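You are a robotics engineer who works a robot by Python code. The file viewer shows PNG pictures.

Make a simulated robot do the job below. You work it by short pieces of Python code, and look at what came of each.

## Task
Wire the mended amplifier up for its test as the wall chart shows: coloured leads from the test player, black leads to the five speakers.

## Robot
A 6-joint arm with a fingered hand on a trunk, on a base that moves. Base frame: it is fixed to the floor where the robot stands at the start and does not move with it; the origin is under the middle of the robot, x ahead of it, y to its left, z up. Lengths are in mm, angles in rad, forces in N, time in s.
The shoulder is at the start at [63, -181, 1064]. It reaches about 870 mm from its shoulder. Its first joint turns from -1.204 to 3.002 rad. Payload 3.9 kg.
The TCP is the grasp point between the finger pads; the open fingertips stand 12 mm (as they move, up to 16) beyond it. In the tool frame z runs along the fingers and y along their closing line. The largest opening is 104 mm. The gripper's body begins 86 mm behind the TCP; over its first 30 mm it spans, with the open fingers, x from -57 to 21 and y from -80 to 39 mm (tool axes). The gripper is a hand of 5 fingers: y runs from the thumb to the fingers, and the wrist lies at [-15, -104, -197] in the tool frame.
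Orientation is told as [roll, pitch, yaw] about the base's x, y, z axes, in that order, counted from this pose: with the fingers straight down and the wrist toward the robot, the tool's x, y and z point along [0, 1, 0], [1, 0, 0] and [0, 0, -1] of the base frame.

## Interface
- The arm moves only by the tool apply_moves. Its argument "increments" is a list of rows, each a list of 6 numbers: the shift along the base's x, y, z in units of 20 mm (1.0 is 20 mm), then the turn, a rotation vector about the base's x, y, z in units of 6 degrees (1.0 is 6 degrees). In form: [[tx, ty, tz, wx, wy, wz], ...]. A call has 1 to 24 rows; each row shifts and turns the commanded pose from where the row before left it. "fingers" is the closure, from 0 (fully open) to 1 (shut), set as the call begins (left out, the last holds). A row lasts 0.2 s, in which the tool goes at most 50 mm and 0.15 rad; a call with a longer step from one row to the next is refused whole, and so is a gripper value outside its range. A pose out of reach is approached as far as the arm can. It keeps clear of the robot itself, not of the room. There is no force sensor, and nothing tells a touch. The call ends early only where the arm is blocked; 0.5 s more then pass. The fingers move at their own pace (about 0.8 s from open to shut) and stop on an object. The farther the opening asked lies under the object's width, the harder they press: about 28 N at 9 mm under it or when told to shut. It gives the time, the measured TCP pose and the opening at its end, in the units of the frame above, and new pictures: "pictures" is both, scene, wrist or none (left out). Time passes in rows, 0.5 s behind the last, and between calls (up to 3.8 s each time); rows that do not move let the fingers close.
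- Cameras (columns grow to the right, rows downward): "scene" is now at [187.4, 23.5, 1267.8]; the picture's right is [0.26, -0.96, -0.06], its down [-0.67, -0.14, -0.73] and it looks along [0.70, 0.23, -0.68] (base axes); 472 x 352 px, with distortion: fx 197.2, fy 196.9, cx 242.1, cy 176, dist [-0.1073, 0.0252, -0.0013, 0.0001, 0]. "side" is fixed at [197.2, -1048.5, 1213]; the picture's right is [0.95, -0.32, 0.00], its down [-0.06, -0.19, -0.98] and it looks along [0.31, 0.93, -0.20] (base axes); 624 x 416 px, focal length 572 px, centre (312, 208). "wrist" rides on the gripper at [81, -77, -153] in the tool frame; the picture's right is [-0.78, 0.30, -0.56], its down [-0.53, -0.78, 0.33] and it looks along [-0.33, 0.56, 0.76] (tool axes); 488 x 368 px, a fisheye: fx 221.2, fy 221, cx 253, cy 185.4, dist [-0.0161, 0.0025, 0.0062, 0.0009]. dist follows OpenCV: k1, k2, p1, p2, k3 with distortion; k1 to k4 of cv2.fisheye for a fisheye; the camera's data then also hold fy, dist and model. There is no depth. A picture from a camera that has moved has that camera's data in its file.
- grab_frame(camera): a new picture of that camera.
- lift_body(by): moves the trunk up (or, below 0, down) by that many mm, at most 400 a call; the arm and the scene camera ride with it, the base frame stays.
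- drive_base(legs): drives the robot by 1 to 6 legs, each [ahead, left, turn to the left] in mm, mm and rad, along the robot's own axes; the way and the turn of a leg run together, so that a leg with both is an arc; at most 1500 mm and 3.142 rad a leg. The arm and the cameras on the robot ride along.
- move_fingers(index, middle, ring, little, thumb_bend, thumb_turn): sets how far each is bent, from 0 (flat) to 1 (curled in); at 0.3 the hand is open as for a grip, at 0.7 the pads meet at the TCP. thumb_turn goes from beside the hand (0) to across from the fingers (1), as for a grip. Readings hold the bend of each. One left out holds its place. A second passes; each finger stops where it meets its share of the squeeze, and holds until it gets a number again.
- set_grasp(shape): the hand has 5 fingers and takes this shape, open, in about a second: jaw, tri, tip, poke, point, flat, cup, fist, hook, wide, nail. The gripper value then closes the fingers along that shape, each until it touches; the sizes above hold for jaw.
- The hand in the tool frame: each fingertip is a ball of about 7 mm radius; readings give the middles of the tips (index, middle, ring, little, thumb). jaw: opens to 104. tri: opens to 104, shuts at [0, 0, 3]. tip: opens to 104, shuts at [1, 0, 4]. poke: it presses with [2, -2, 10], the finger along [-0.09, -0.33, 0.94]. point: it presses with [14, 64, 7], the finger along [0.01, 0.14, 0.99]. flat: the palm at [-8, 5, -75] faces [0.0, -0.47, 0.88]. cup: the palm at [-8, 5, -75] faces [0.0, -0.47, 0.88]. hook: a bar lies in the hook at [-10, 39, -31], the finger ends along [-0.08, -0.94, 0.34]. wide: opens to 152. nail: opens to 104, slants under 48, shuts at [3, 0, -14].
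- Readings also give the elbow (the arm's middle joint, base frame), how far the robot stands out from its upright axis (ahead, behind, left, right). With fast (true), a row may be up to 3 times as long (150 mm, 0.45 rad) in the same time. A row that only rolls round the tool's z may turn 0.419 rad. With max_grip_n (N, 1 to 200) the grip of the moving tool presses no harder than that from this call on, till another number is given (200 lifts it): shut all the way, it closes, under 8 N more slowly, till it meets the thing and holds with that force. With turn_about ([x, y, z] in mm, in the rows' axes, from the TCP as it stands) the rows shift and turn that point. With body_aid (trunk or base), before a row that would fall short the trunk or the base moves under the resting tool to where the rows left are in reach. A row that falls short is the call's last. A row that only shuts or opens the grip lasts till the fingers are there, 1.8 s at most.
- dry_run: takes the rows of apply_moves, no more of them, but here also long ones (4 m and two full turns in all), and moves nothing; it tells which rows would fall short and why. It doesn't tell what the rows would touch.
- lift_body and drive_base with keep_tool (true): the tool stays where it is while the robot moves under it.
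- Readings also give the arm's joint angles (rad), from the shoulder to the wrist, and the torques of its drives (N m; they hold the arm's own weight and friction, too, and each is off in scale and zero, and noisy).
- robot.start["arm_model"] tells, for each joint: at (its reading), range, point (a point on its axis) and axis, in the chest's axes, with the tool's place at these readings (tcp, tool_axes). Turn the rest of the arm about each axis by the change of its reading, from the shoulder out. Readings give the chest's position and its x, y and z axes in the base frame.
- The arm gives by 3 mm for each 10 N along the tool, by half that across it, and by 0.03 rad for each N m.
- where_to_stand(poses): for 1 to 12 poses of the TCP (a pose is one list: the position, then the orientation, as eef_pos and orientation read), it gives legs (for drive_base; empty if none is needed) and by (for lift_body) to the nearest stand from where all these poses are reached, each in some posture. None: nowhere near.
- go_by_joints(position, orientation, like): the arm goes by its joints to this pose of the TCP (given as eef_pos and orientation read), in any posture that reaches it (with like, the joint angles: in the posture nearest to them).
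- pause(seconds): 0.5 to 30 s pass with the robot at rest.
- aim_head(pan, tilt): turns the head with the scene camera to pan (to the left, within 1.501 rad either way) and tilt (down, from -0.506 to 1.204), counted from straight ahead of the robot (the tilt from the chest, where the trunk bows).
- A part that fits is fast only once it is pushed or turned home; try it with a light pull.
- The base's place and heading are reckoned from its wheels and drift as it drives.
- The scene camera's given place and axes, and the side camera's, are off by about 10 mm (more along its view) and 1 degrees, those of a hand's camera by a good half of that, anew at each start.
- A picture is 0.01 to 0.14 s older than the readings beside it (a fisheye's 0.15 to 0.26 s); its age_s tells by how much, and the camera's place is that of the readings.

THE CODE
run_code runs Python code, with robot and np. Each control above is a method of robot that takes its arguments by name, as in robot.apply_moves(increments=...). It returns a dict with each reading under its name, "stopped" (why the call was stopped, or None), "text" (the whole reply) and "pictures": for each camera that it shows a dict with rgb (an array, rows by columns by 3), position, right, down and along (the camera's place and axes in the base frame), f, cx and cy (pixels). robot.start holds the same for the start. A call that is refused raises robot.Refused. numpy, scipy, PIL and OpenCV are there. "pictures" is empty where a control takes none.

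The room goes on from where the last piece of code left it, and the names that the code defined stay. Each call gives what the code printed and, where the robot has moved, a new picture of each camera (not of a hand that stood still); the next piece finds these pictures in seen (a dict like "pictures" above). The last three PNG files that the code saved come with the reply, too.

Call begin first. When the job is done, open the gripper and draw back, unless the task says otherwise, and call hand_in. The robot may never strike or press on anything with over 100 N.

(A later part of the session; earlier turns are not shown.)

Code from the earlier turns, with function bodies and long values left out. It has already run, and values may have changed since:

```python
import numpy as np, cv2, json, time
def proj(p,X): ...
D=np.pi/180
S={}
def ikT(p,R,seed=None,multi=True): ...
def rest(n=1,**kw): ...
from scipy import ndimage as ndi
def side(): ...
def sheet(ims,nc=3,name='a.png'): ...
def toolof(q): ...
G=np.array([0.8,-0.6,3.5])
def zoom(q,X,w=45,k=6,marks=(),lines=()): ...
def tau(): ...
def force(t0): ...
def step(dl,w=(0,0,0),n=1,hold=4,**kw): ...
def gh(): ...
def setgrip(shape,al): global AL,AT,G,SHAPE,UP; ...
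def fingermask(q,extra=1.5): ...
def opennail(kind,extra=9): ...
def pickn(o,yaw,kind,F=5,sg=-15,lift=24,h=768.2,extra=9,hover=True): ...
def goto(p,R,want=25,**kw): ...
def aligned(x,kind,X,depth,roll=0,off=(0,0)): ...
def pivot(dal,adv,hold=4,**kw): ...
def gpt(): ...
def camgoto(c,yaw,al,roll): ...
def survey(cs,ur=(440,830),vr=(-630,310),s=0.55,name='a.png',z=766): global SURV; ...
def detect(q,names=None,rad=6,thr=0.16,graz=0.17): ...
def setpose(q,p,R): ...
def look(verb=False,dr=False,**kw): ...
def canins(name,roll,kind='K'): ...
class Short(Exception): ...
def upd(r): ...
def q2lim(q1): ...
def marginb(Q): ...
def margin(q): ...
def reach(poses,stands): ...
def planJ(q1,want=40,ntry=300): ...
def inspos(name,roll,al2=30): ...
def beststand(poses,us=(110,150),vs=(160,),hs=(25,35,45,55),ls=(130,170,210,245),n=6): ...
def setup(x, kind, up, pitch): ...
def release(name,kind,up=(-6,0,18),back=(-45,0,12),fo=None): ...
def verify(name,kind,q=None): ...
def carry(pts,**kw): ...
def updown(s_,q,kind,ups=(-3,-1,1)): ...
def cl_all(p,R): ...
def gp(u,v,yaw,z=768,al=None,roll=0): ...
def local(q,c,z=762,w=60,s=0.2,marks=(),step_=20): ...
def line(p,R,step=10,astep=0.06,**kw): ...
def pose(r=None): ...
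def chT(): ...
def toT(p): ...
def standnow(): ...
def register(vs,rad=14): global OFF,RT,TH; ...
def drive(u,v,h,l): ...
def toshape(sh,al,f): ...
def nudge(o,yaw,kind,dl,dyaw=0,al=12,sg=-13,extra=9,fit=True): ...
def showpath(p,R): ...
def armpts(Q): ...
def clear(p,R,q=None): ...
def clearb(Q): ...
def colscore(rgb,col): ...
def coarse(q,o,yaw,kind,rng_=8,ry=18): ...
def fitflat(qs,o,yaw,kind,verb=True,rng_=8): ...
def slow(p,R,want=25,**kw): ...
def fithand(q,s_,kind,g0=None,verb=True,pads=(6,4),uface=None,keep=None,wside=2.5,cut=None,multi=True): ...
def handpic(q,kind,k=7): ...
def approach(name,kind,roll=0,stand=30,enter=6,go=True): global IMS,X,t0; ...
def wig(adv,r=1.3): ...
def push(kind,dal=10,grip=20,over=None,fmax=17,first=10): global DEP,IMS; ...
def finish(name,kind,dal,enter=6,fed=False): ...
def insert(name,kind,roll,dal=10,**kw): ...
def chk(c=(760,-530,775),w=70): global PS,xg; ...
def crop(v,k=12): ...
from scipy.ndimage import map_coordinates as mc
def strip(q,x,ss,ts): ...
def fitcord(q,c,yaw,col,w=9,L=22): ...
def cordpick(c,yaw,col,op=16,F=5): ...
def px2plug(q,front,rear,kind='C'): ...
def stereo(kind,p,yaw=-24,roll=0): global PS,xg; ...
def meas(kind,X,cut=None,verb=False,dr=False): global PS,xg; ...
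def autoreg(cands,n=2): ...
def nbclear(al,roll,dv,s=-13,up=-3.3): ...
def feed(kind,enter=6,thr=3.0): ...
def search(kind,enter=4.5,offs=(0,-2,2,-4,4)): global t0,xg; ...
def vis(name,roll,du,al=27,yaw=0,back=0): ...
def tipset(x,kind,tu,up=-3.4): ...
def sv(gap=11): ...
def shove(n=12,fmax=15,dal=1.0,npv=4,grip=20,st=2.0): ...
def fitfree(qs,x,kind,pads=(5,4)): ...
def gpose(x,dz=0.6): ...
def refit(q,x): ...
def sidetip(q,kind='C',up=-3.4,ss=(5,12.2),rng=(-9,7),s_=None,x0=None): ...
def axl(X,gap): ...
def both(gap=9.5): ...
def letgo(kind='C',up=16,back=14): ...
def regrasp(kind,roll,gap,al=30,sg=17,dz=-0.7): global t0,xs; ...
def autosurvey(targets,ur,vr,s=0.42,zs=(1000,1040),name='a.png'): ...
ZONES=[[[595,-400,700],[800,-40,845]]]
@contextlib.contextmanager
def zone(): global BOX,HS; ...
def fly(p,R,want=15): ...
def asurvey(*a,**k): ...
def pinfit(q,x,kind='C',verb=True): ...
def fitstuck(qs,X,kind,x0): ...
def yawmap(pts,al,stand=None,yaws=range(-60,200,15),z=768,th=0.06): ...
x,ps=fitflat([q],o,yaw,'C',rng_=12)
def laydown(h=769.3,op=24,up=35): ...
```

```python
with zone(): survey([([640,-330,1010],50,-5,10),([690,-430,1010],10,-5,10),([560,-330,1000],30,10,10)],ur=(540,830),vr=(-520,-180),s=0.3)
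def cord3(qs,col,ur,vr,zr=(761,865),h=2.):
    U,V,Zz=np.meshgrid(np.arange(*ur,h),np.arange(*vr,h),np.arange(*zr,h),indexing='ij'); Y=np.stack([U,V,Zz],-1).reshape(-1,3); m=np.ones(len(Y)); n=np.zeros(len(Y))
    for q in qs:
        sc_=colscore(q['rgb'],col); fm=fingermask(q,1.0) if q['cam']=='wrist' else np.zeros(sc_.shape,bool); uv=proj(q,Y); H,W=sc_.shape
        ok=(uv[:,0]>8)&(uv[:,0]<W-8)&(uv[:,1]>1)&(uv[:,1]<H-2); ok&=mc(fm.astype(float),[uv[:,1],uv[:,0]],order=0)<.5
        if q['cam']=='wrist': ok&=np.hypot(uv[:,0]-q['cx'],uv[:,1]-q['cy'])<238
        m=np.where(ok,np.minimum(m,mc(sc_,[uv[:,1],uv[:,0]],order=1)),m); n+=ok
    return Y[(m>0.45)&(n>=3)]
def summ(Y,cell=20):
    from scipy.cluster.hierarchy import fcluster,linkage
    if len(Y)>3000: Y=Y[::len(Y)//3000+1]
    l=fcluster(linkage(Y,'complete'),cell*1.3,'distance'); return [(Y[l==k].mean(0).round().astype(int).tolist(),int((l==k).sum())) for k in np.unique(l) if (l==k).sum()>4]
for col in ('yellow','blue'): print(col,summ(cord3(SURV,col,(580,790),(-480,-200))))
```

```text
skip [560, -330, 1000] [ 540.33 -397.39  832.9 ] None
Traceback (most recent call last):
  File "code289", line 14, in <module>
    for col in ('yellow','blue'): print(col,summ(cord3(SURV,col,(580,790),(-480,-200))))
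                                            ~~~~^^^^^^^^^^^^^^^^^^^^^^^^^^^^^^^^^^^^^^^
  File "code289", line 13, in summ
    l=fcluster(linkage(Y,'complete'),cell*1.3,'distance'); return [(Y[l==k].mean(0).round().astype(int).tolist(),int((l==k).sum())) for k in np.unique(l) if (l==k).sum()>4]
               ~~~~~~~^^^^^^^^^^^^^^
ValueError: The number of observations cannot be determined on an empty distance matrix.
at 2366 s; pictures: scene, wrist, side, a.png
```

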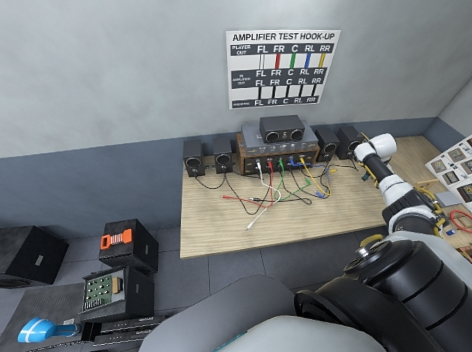

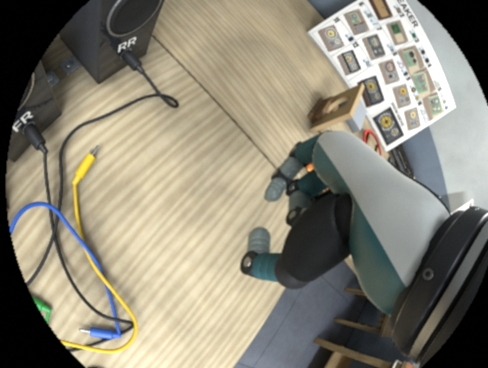

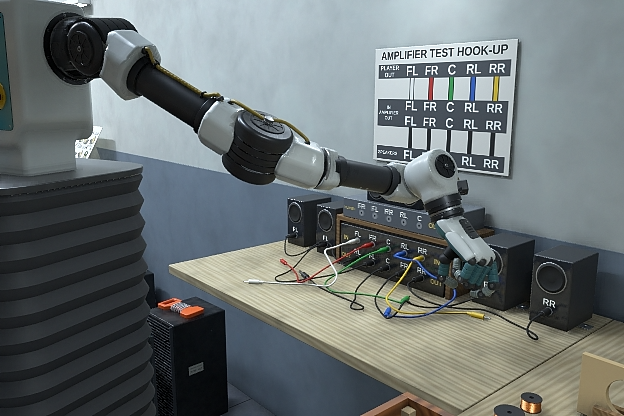

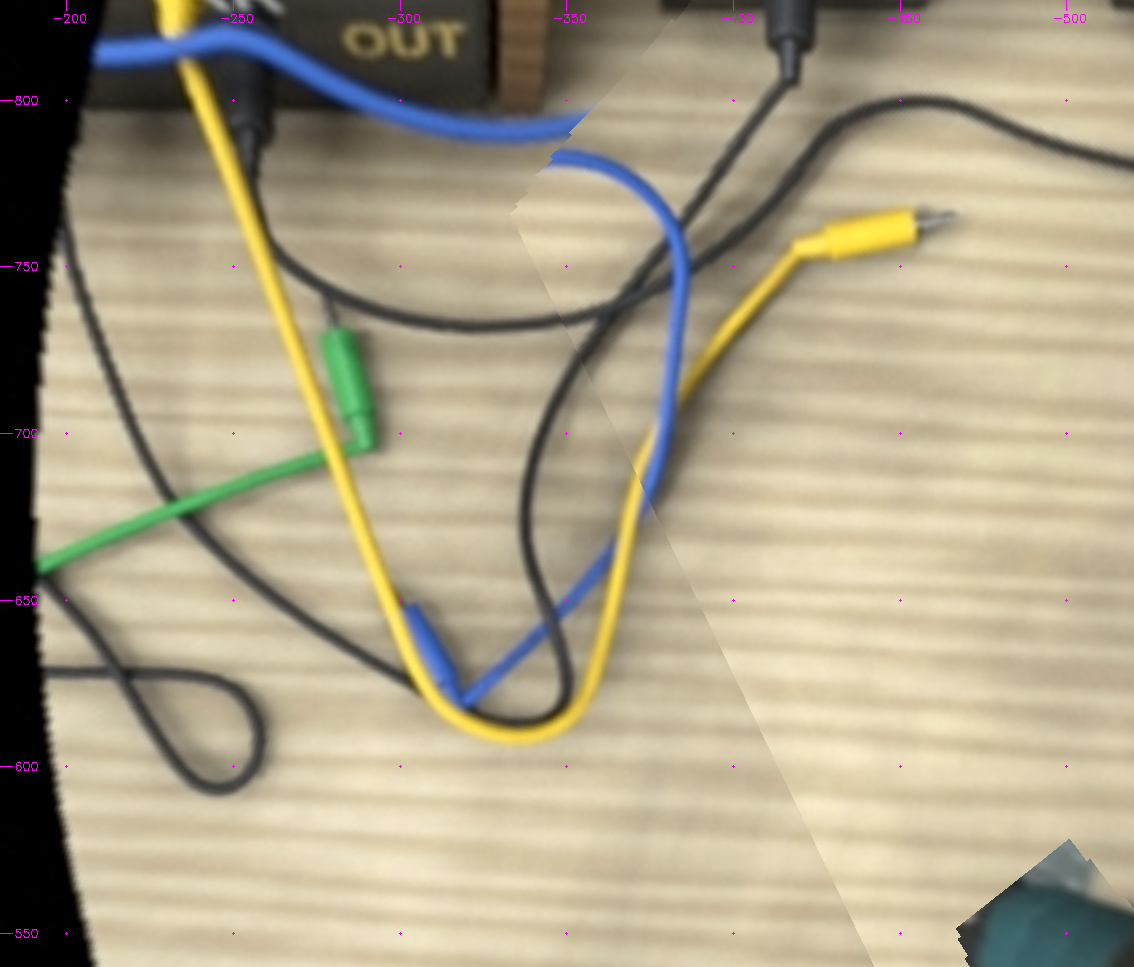

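```python
V3=list(SURV)
with zone(): V3.append(camgoto([640,-200,1030],50,-5,10))
for col in ('yellow','blue'):
    Y=cord3(V3,col,(580,790),(-480,-200)); print(col,len(Y),summ(Y))
```

```text
yellow 1717 [([763, -450, 764], 95), ([759, -442, 769], 316), ([754, -435, 779], 152), ([758, -430, 766], 164), ([753, -423, 776], 125), ([752, -418, 767], 97), ([746, -421, 795], 111), ([750, -425, 786], 148), ([681, -369, 771], 18), ([666, -367, 774], 22), ([653, -364, 775], 35), ([650, -301, 804], 36), ([632, -308, 801], 39), ([617, -320, 797], 41), ([614, -333, 795], 95), ([637, -359, 779], 36), ([617, -347, 787], 84), ([612, -342, 765], 41), ([611, -341, 778], 62)]
blue 776 [([624, -316, 766], 156), ([638, -308, 768], 171), ([651, -352, 766], 54), ([637, -339, 766], 64), ([695, -380, 773], 40), ([715, -384, 779], 50), ([731, -387, 783], 31), ([743, -388, 788], 57), ([755, -385, 797], 76), ([773, -361, 797], 5), ([766, -369, 809], 72)]
at 2370 s; pictures: scene, wrist, side
```

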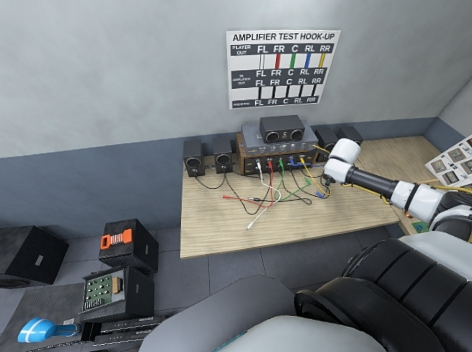

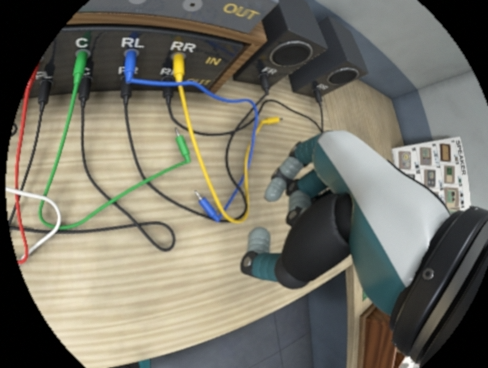

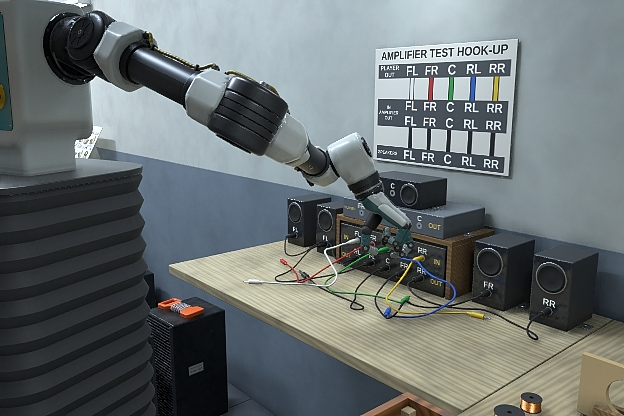

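```python
Y=cord3(V3,'K',(596,730),(-375,-290),(761,815),1.5); print(summ(Y,14))
Y=cord3(V3,'yellow',(596,680),(-375,-290),(780,815),1.); print(summ(Y,10))
setgrip('nail',0)
for a in ((612,-330,90,830,0),(612,-330,90,782,0),(580,-345,85,785,0),(540,-360,80,785,0),(505,-360,80,780,0)):
    qq=ikT(*gp(*a)); print(a,qq,None if qq is None else margin(qq))
```

```text
[([727, -366, 809], 44), ([729, -368, 799], 29), ([729, -319, 772], 40), ([728, -322, 777], 87), ([727, -340, 785], 53), ([729, -338, 777], 106), ([729, -331, 772], 44), ([726, -323, 785], 25), ([726, -330, 784], 56), ([729, -351, 782], 67), ([728, -356, 790], 36), ([726, -348, 792], 26), ([704, -345, 770], 72), ([712, -349, 768], 61), ([718, -352, 767], 114), ([726, -357, 766], 134), ([695, -341, 773], 47), ([678, -338, 780], 37), ([686, -339, 776], 49), ([617, -325, 766], 12), ([630, -319, 765], 18), ([629, -296, 763], 48), ([639, -346, 767], 5), ([634, -346, 792], 22), ([647, -342, 796], 73), ([670, -337, 785], 43), ([660, -338, 790], 64)]
[([655, -300, 805], 104), ([649, -302, 804], 128), ([643, -304, 802], 78), ([620, -316, 798], 110), ([616, -321, 794], 123), ([617, -323, 799], 108), ([626, -312, 800], 90), ([635, -307, 801], 155), ([637, -359, 781], 41), ([646, -361, 780], 18), ([627, -356, 781], 31), ([620, -351, 784], 239), ([619, -348, 790], 92), ([614, -347, 783], 87), ([614, -344, 787], 193), ([611, -335, 786], 99), ([611, -340, 782], 120), ([614, -327, 795], 148), ([612, -331, 790], 94), ([615, -343, 794], 131), ([613, -337, 794], 230), ([614, -332, 797], 96), ([616, -338, 803], 110)]
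(612, -330, 90, 830, 0) [-0.69  1.24  1.52  0.64 -0.29  0.85] 0.29074819795367607
(612, -330, 90, 782, 0) [-0.42  1.    1.4   0.81 -0.43  0.39] 0.4273509312333045
(580, -345, 85, 785, 0) [-0.62  1.06  1.45  0.54 -0.31  0.82] 0.31362131641545055
(540, -360, 80, 785, 0) [-0.84  1.13  1.41 -0.06 -0.18  1.6 ] 0.17565307843298283
(505, -360, 80, 780, 0) None None
at 2370 s; pictures: none, as the robot has not moved
```

```python
Y=cord3(V3[:1]+V3[2:]+[V3[0]],'yellow',(640,720),(-315,-265),(795,840),1.); print(summ(Y,14))
for a in ((660,-298,20,850,0),(660,-298,20,797,0),(655,-300,20,828,0),(600,-335,25,828,0),(550,-370,25,805,0),(510,-395,25,785,0),(510,-395,25,820,0)):
    qq=ikT(*gp(*a)); print(a,qq,None if qq is None else round(margin(qq),2),clear(*gp(*a)))
fly(*gp(660,-298,20,868,0)); rest(3,fingers=1-22/104,max_grip_n=200); upd(robot.move_fingers(middle=1,ring=1,little=1))
line(*gp(660,-298,20,825,0)); q=look(); sheet([zoom(q,gpt(),60,5,[gpt(),[660,-298,807]]),zoom(side(),gpt(),30,10,[gpt(),[660,-298,807]])],2)
```

```text
[([709, -281, 816], 210), ([715, -279, 820], 287), ([701, -284, 814], 290), ([692, -287, 813], 228), ([686, -289, 810], 184), ([671, -294, 808], 315), ([680, -291, 810], 250), ([645, -303, 807], 104), ([647, -302, 802], 270), ([654, -300, 806], 160), ([661, -297, 805], 279)]
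(660, -298, 20, 850, 0) [ 0.07  0.69  1.42  0.04 -1.47  1.53] 0.54 (79.2, 0)
(660, -298, 20, 797, 0) [ 0.11  0.6   1.23 -0.05 -1.31  1.53] 0.67 (32.5, 16)
(655, -300, 20, 828, 0) [ 0.06  0.66  1.37  0.01 -1.41  1.54] 0.6 (63.5, 16)
(600, -335, 25, 828, 0) [-0.29  0.88  1.58  0.21 -1.29  1.69] 0.72 (63.5, 16)
(550, -370, 25, 805, 0) [-0.56  1.01  1.61  0.25 -1.11  1.89] 0.59 (40.5, 16)
(510, -395, 25, 785, 0) [-0.73  1.05  1.59  0.22 -0.97  2.03] 0.42 (20.5, 16)
(510, -395, 25, 820, 0) None None (55.5, 16)
at 2375 s; pictures: scene, wrist, side, a.png
```

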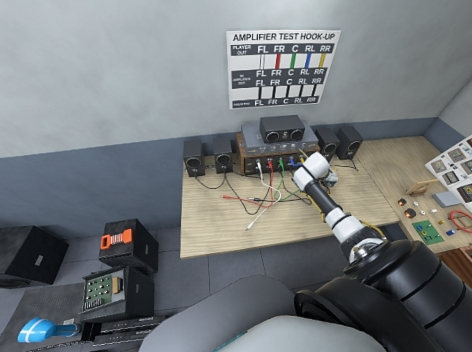

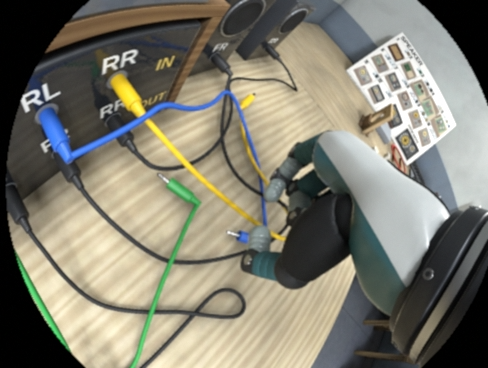

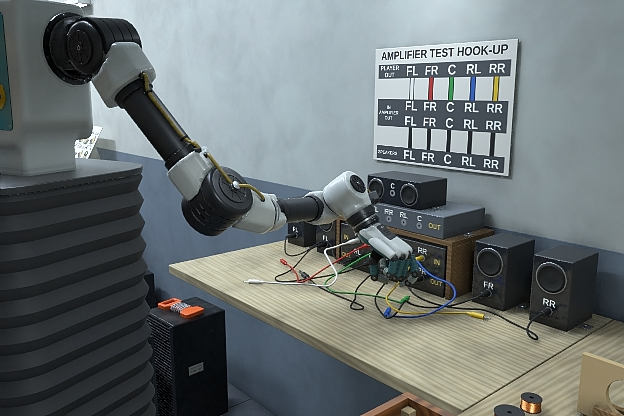

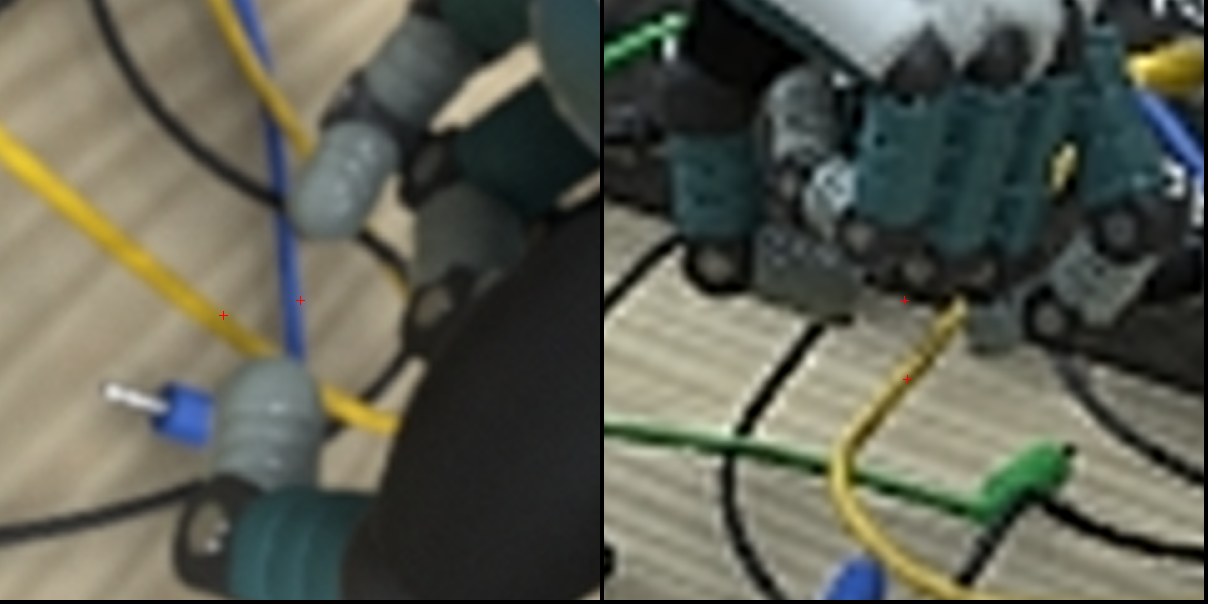

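```python
line(*gp(660,-298,20,794,-8)); q1=look(); s1=side()
rest(7,fingers=1.0,max_grip_n=5); q2=look(); print(S['opening'])
t0=tau(); step([-3,-1,30],n=4); q3=look(); s3=side(); print(S['opening'],force(t0))
g_=lambda q:toolof(q)[0]+toolof(q)[1]@G
sheet([zoom(q,g_(q),60,4) for q in (q1,q2,q3)]+[zoom(s1,g_(q1),30,8),zoom(s3,g_(q3),30,8)],3)
```

```text
0.1
0.1 [ 0.19 -0.32 -0.23]
at 2383 s; pictures: scene, wrist, side, a.png
```

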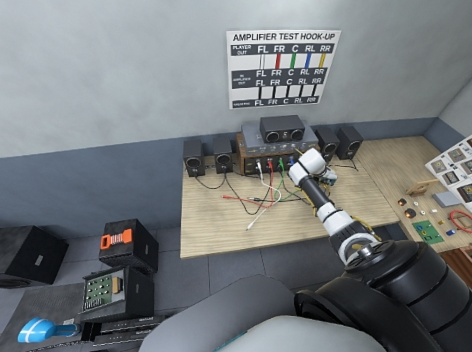

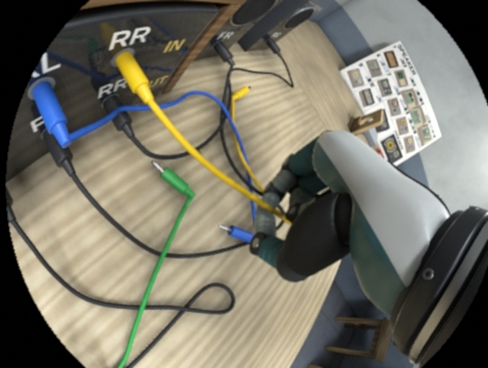

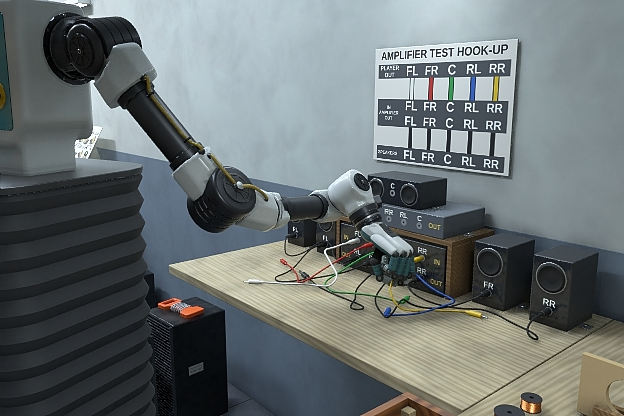

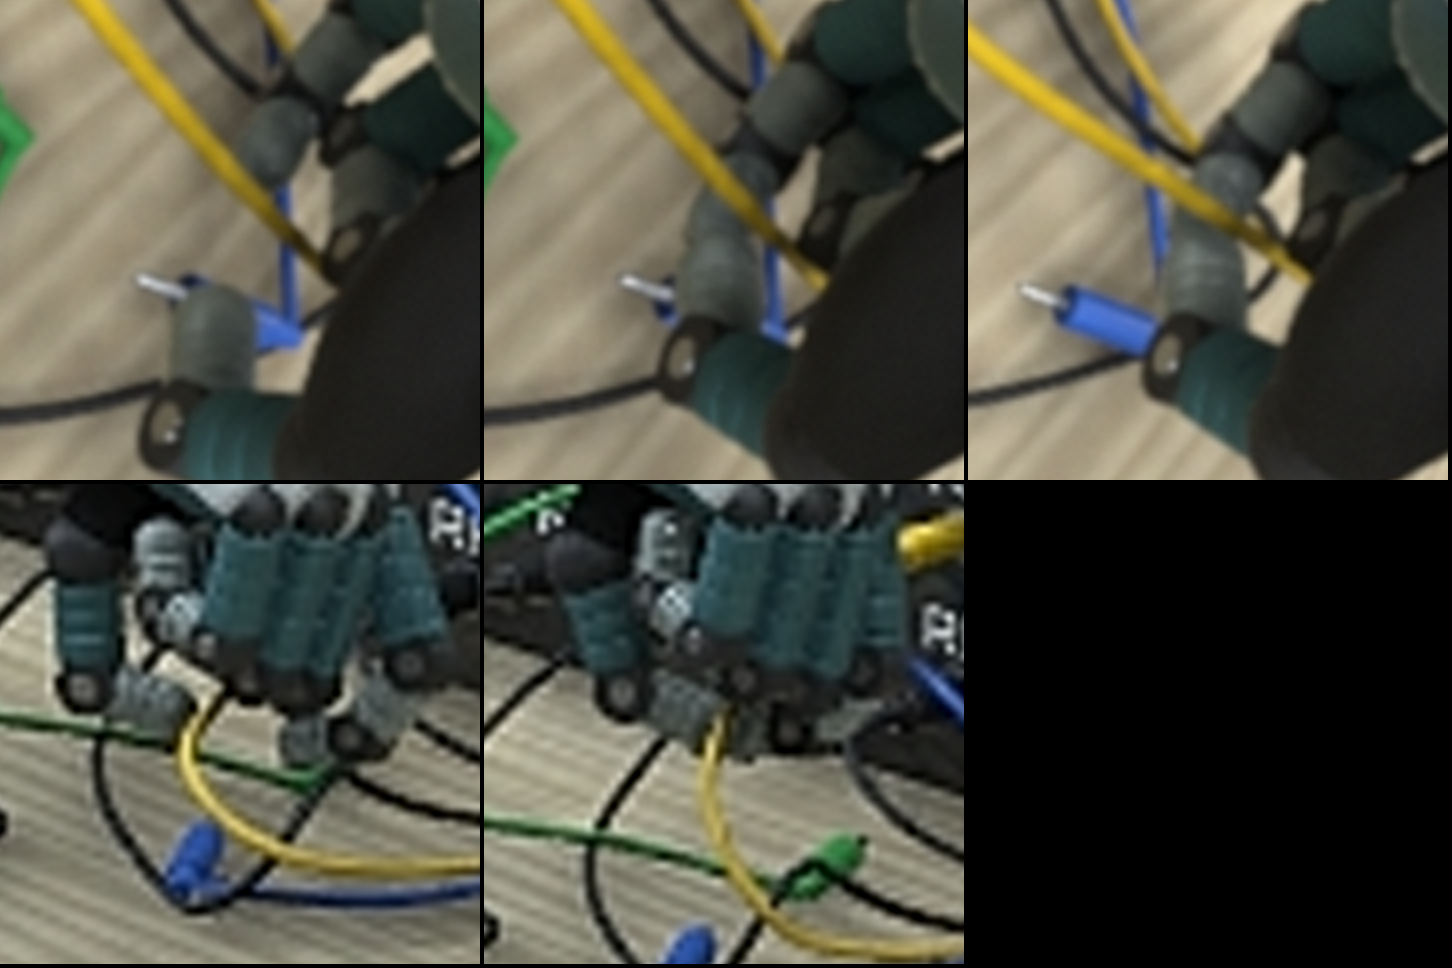

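```python
ims=[]
for a in ((630,-312,22,826,-6),(605,-328,24,826,-3),(580,-345,25,822,0)):
    line(*gp(*a),step=7); s_=side(); ims.append(zoom(s_,np.array([670,-350,800.]),70,4)); q=look(); ims.append(q['rgb'])
sheet(ims[0::2]+ims[1::2],3)
```

```text
at 2394 s; pictures: scene, wrist, side, a.png
```

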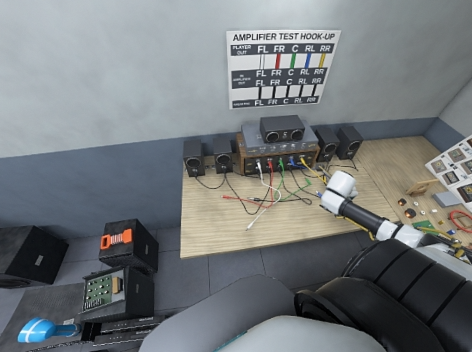

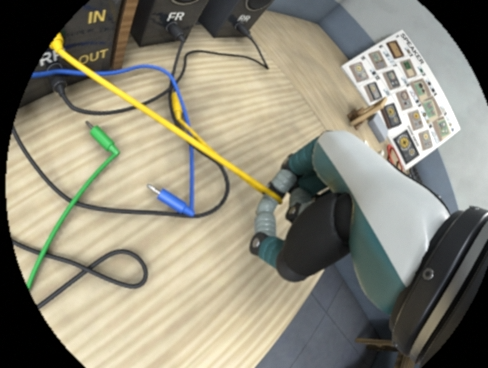

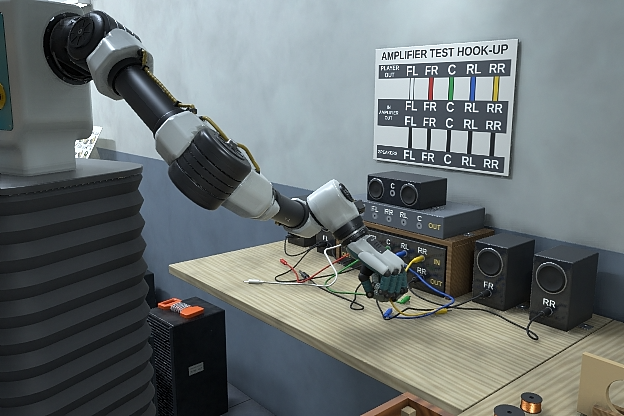

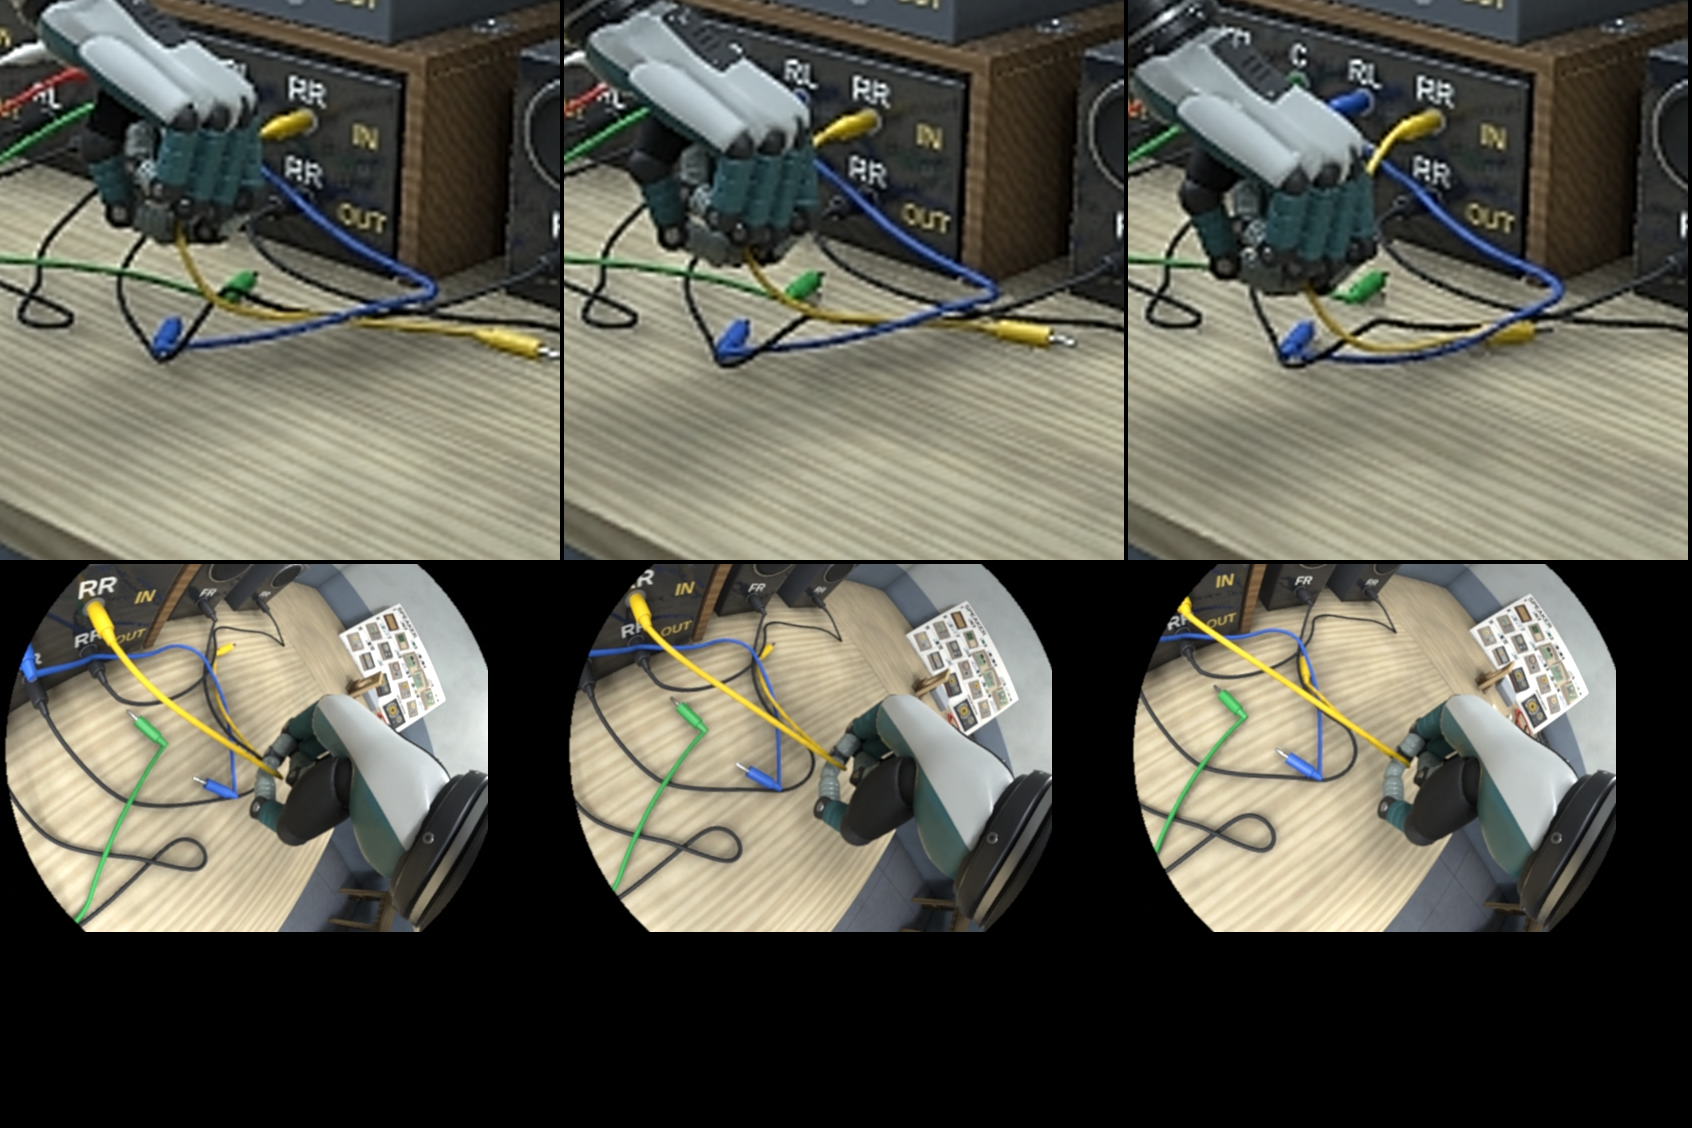

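```python
ims=[]
for a in ((565,-356,25,816,0),(548,-368,25,808,0),(530,-382,25,797,0)):
    line(*gp(*a),step=6); s_=side(); ims.append(zoom(s_,np.array([650,-360,800.]),70,4)); q=look(); ims.append(q['rgb'])
sheet(ims[0::2]+ims[1::2],3)
```

```text
at 2405 s; pictures: scene, wrist, side, a.png
```

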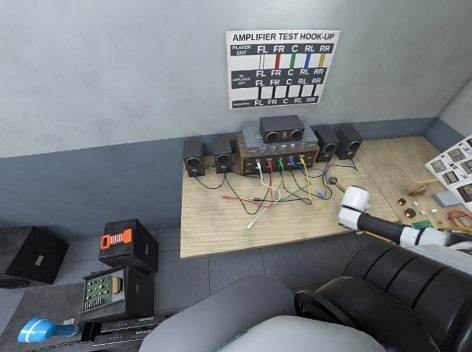

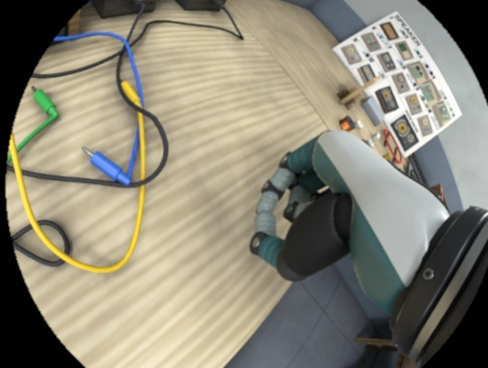

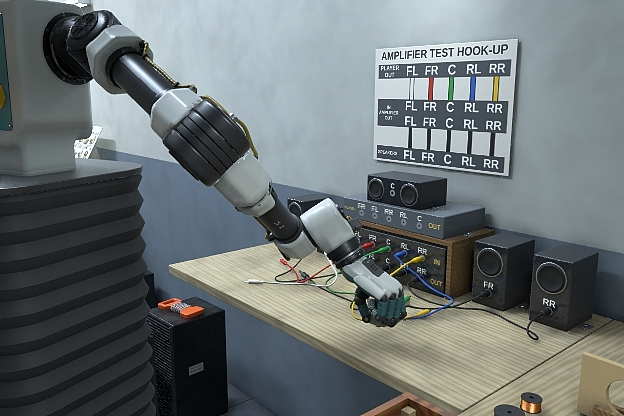

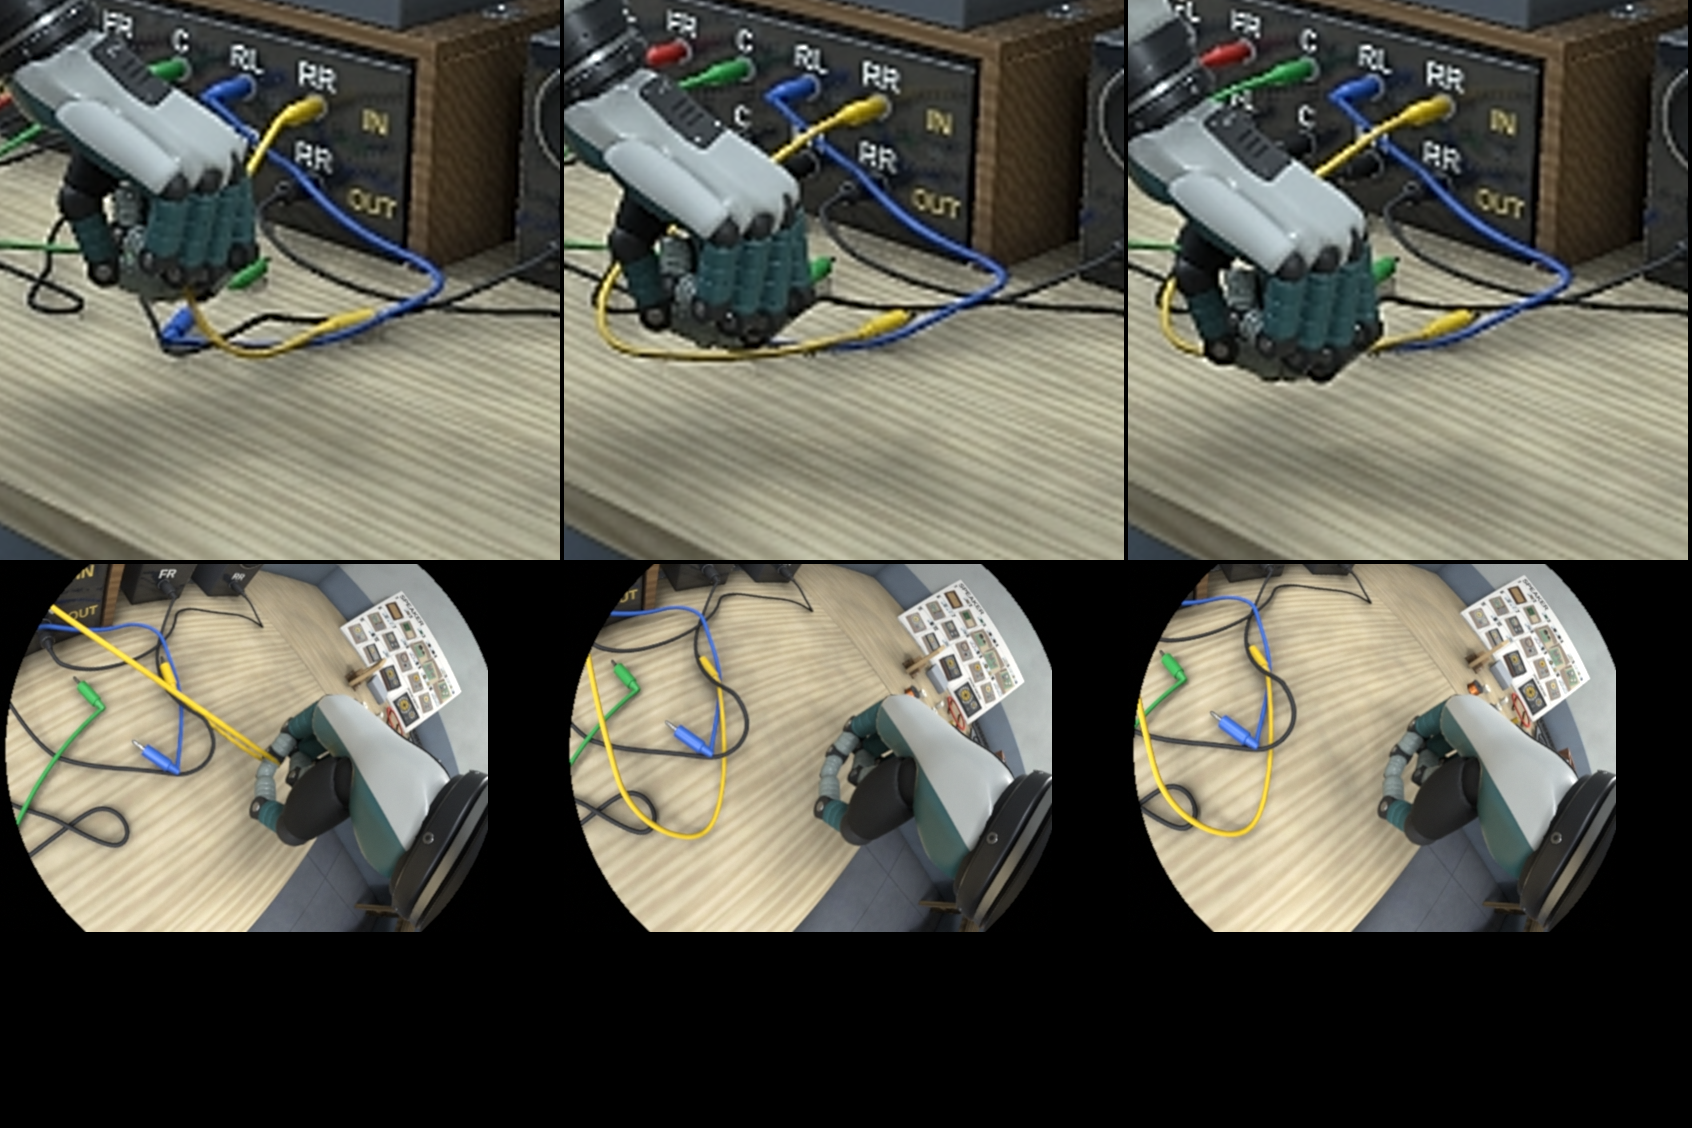

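```python
rest(3,fingers=0.8,max_grip_n=200); line(*gp(540,-360,25,815,0)); line(*gp(545,-320,25,840,0))
with zone(): survey([([640,-330,1010],50,-5,10),([640,-200,1030],50,-5,10),([570,-290,1000],80,-5,10)],ur=(500,830),vr=(-480,-140),s=0.3)
V3=list(SURV)
for col in ('yellow','blue'):
    Y=cord3(V3,col,(540,790),(-440,-200)); print(col,len(Y),summ(Y) if len(Y)>5 else '')
```

```text
skip [570, -290, 1000] [ 605.42 -387.03  851.07] None
yellow 0 
blue 0
at 2420 s; pictures: scene, wrist, side, a.png
```

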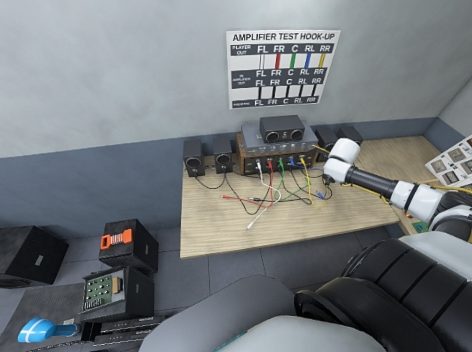

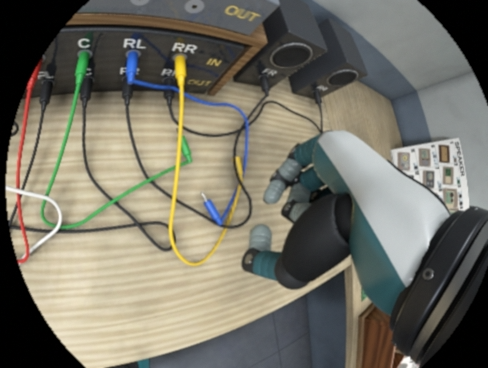

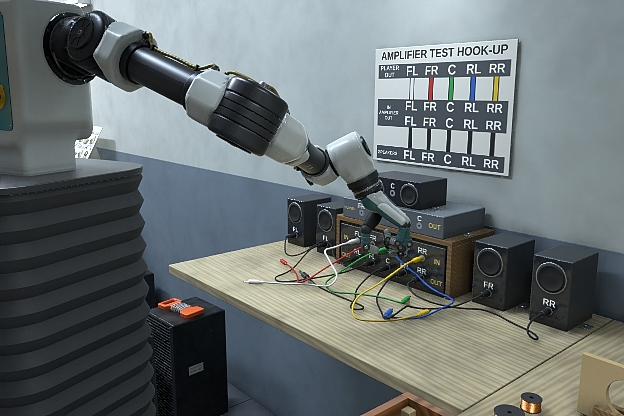

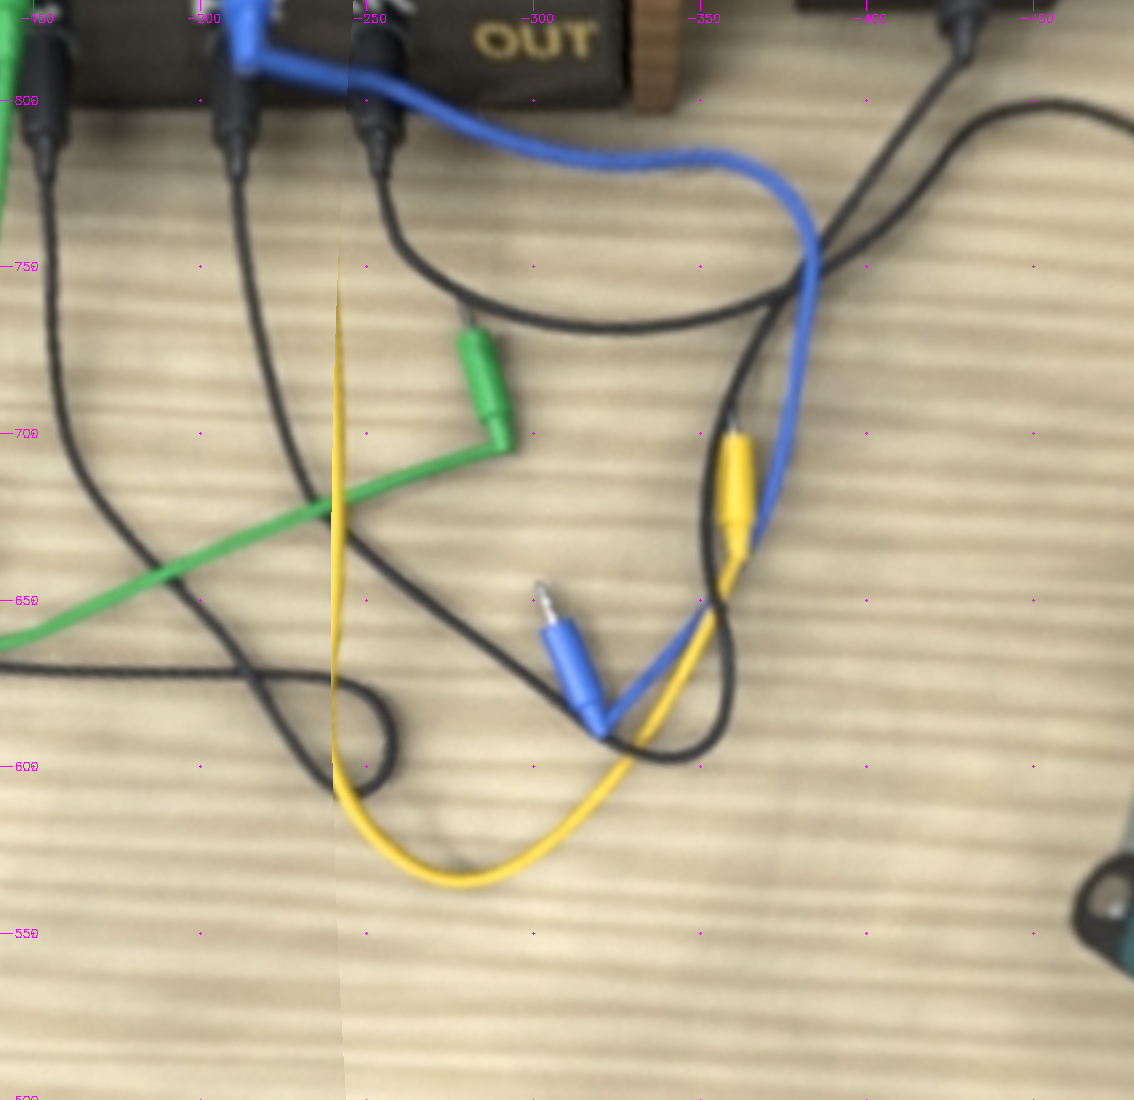

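```python
def cord3(qs,col,ur,vr,zr=(761,865),h=2.,nmin=2,th=0.45):
    U,V,Zz=np.meshgrid(np.arange(*ur,h),np.arange(*vr,h),np.arange(*zr,h),indexing='ij'); Y=np.stack([U,V,Zz],-1).reshape(-1,3); m=np.ones(len(Y)); n=np.zeros(len(Y))
    for q in qs:
        sc_=colscore(q['rgb'],col); fm=fingermask(q,1.0) if q['cam']=='wrist' else np.zeros(sc_.shape,bool); uv=proj(q,Y); H,W=sc_.shape
        if q['cam']!='wrist': sc_=ndi.maximum_filter(sc_,3)
        ok=(uv[:,0]>8)&(uv[:,0]<W-8)&(uv[:,1]>1)&(uv[:,1]<H-2); ok&=mc(fm.astype(float),[uv[:,1],uv[:,0]],order=0)<.5
        if q['cam']=='wrist': ok&=np.hypot(uv[:,0]-q['cx'],uv[:,1]-q['cy'])<238
        m=np.where(ok,np.minimum(m,mc(sc_,[uv[:,1],uv[:,0]],order=1)),m); n+=ok
    return Y[(m>th)&(n>=nmin)]
Y=cord3(V3+[side()],'yellow',(550,680),(-370,-230),h=1.2,nmin=3,th=0.3); print(sorted(summ(Y,14),key=lambda t:t[0][1]))
```

```text
[([675, -360, 768], 252), ([676, -356, 777], 105), ([641, -352, 764], 51), ([633, -347, 764], 66), ([625, -342, 763], 62), ([614, -336, 763], 73), ([599, -325, 762], 31), ([591, -319, 762], 34), ([582, -310, 762], 44), ([576, -301, 762], 35), ([568, -289, 763], 66), ([566, -278, 763], 55), ([571, -276, 779], 116), ([582, -276, 807], 36), ([592, -276, 830], 21), ([604, -276, 850], 13), ([597, -276, 838], 29), ([577, -275, 798], 52), ([575, -275, 789], 54), ([568, -272, 768], 56), ([571, -269, 772], 111), ([576, -263, 780], 73), ([577, -260, 773], 83), ([678, -259, 818], 26), ([672, -258, 812], 162), ([661, -256, 808], 116), ([586, -254, 778], 124), ([589, -254, 784], 72), ([650, -254, 803], 127), ([640, -252, 799], 72), ([629, -250, 796], 135), ([599, -249, 788], 134), ([597, -249, 779], 68), ([619, -248, 792], 123), ([609, -248, 790], 167)]
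at 2420 s; pictures: none, as the robot has not moved
```

```python
setgrip('nail',0); COL='yellow'
for a in ((585,-313,135,800,0),(585,-313,135,769,0),(550,-305,150,782,0),(505,-295,160,782,0),(505,-295,140,782,0),(505,-295,160,810,0)):
    qq=ikT(*gp(*a)); print(a,qq,None if qq is None else round(margin(qq),2))
fly(*gp(560,-280,120,840,0))
line(*gp(582,-311,133,815,0))
cordpick((585,-313),135*D,'yellow',op=16)
```

```text
(585, -313, 135, 800, 0) [-0.34  1.17  1.25  1.98 -0.73 -1.19] 0.73
(585, -313, 135, 769, 0) [-0.21  1.04  1.13  1.85 -0.82 -1.25] 0.82
(550, -305, 150, 782, 0) [-0.32  1.13  1.19  2.01 -0.91 -1.49] 0.83
(505, -295, 160, 782, 0) [-0.51  1.22  1.3   2.18 -0.88 -1.68] 0.64
(505, -295, 140, 782, 0) [-0.74  1.34  1.41  2.49 -0.51 -1.57] 0.37
(505, -295, 160, 810, 0) [-0.67  1.39  1.36  2.44 -0.79 -1.76] 0.42
no IK [ 561.68 -281.92  825.5 ]
Traceback (most recent call last):
  File "code298", line 4, in <module>
    fly(*gp(560,-280,120,840,0))
    ~~~^^^^^^^^^^^^^^^^^^^^^^^^^
  File "code266", line 16, in fly
    if r is None or r['stopped']: raise Short('no flight')
                                  ^^^^^^^^^^^^^^^^^^^^^^^^
Short: no flight
at 2420 s; pictures: none, as the robot has not moved
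```

```python
Z0=ZONES
ZONES=[[[650,-400,700],[800,-40,845]],[[580,-262,700],[660,-40,808]]]
with zone(): print(clear(*gp(585,-313,135,806,0)))
fly(*gp(585,-313,135,806,0),want=10)
cordpick((585,-313),135*D,'yellow',op=16)
```

```text
(3.7, 9)
cord 28 [-0.09 -0.59] 0.37
cord 18 [-0.05  1.31] 0.21
768.6
  down 767.1 [ 0.16  0.1  -0.43]
  down 766.8 [ 0.26  0.44 -2.45]
shut 0.1
lifted 0.1
at 2436 s; pictures: scene, wrist, side, a.png
```

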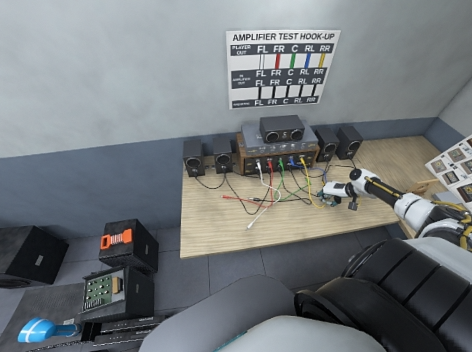

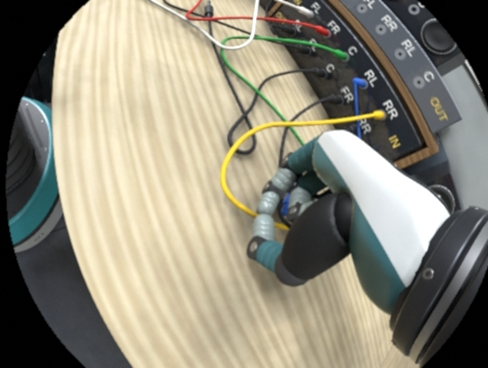

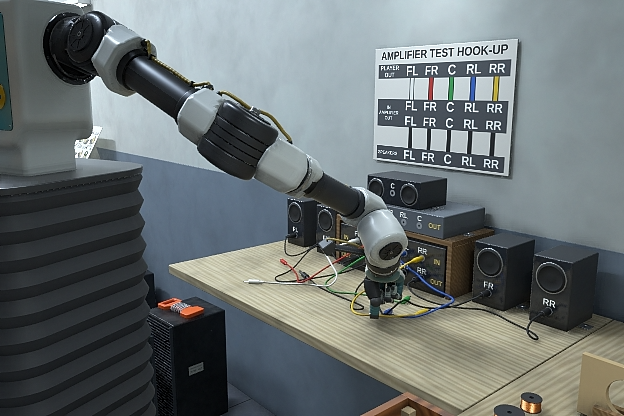

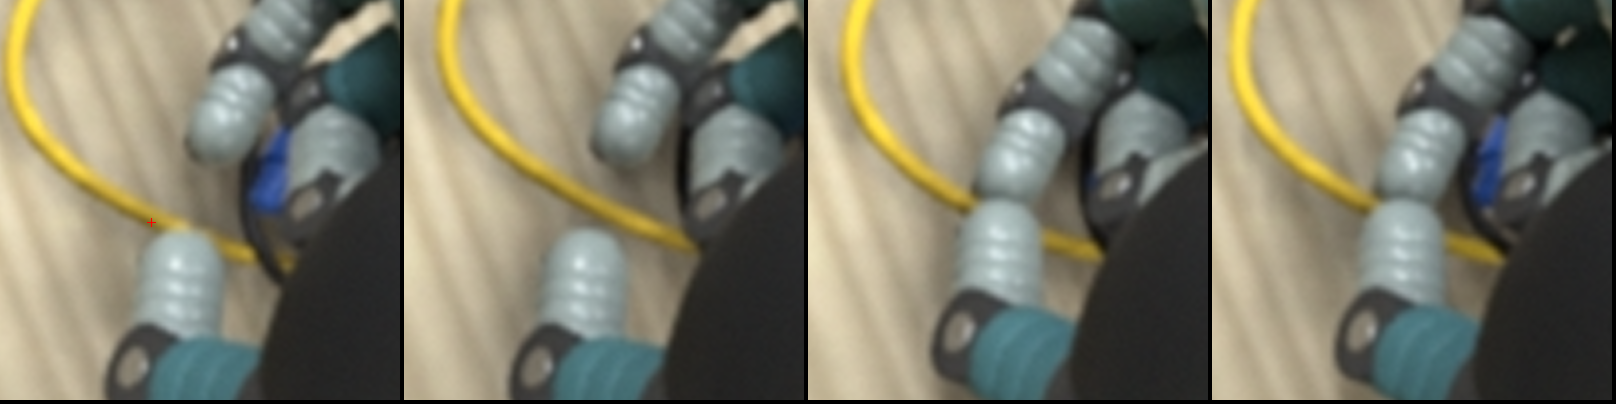

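```python
ims=[]
for a in ((550,-305,148,778,0),(512,-296,160,776,0)):
    line(*gp(*a),step=7); s_=side(); ims.append(zoom(s_,np.array([620,-320,800.]),70,4)); q=look(); ims.append(q['rgb'])
sheet(ims[0::2]+ims[1::2],2)
```

```text
at 2441 s; pictures: scene, wrist, side, a.png
```

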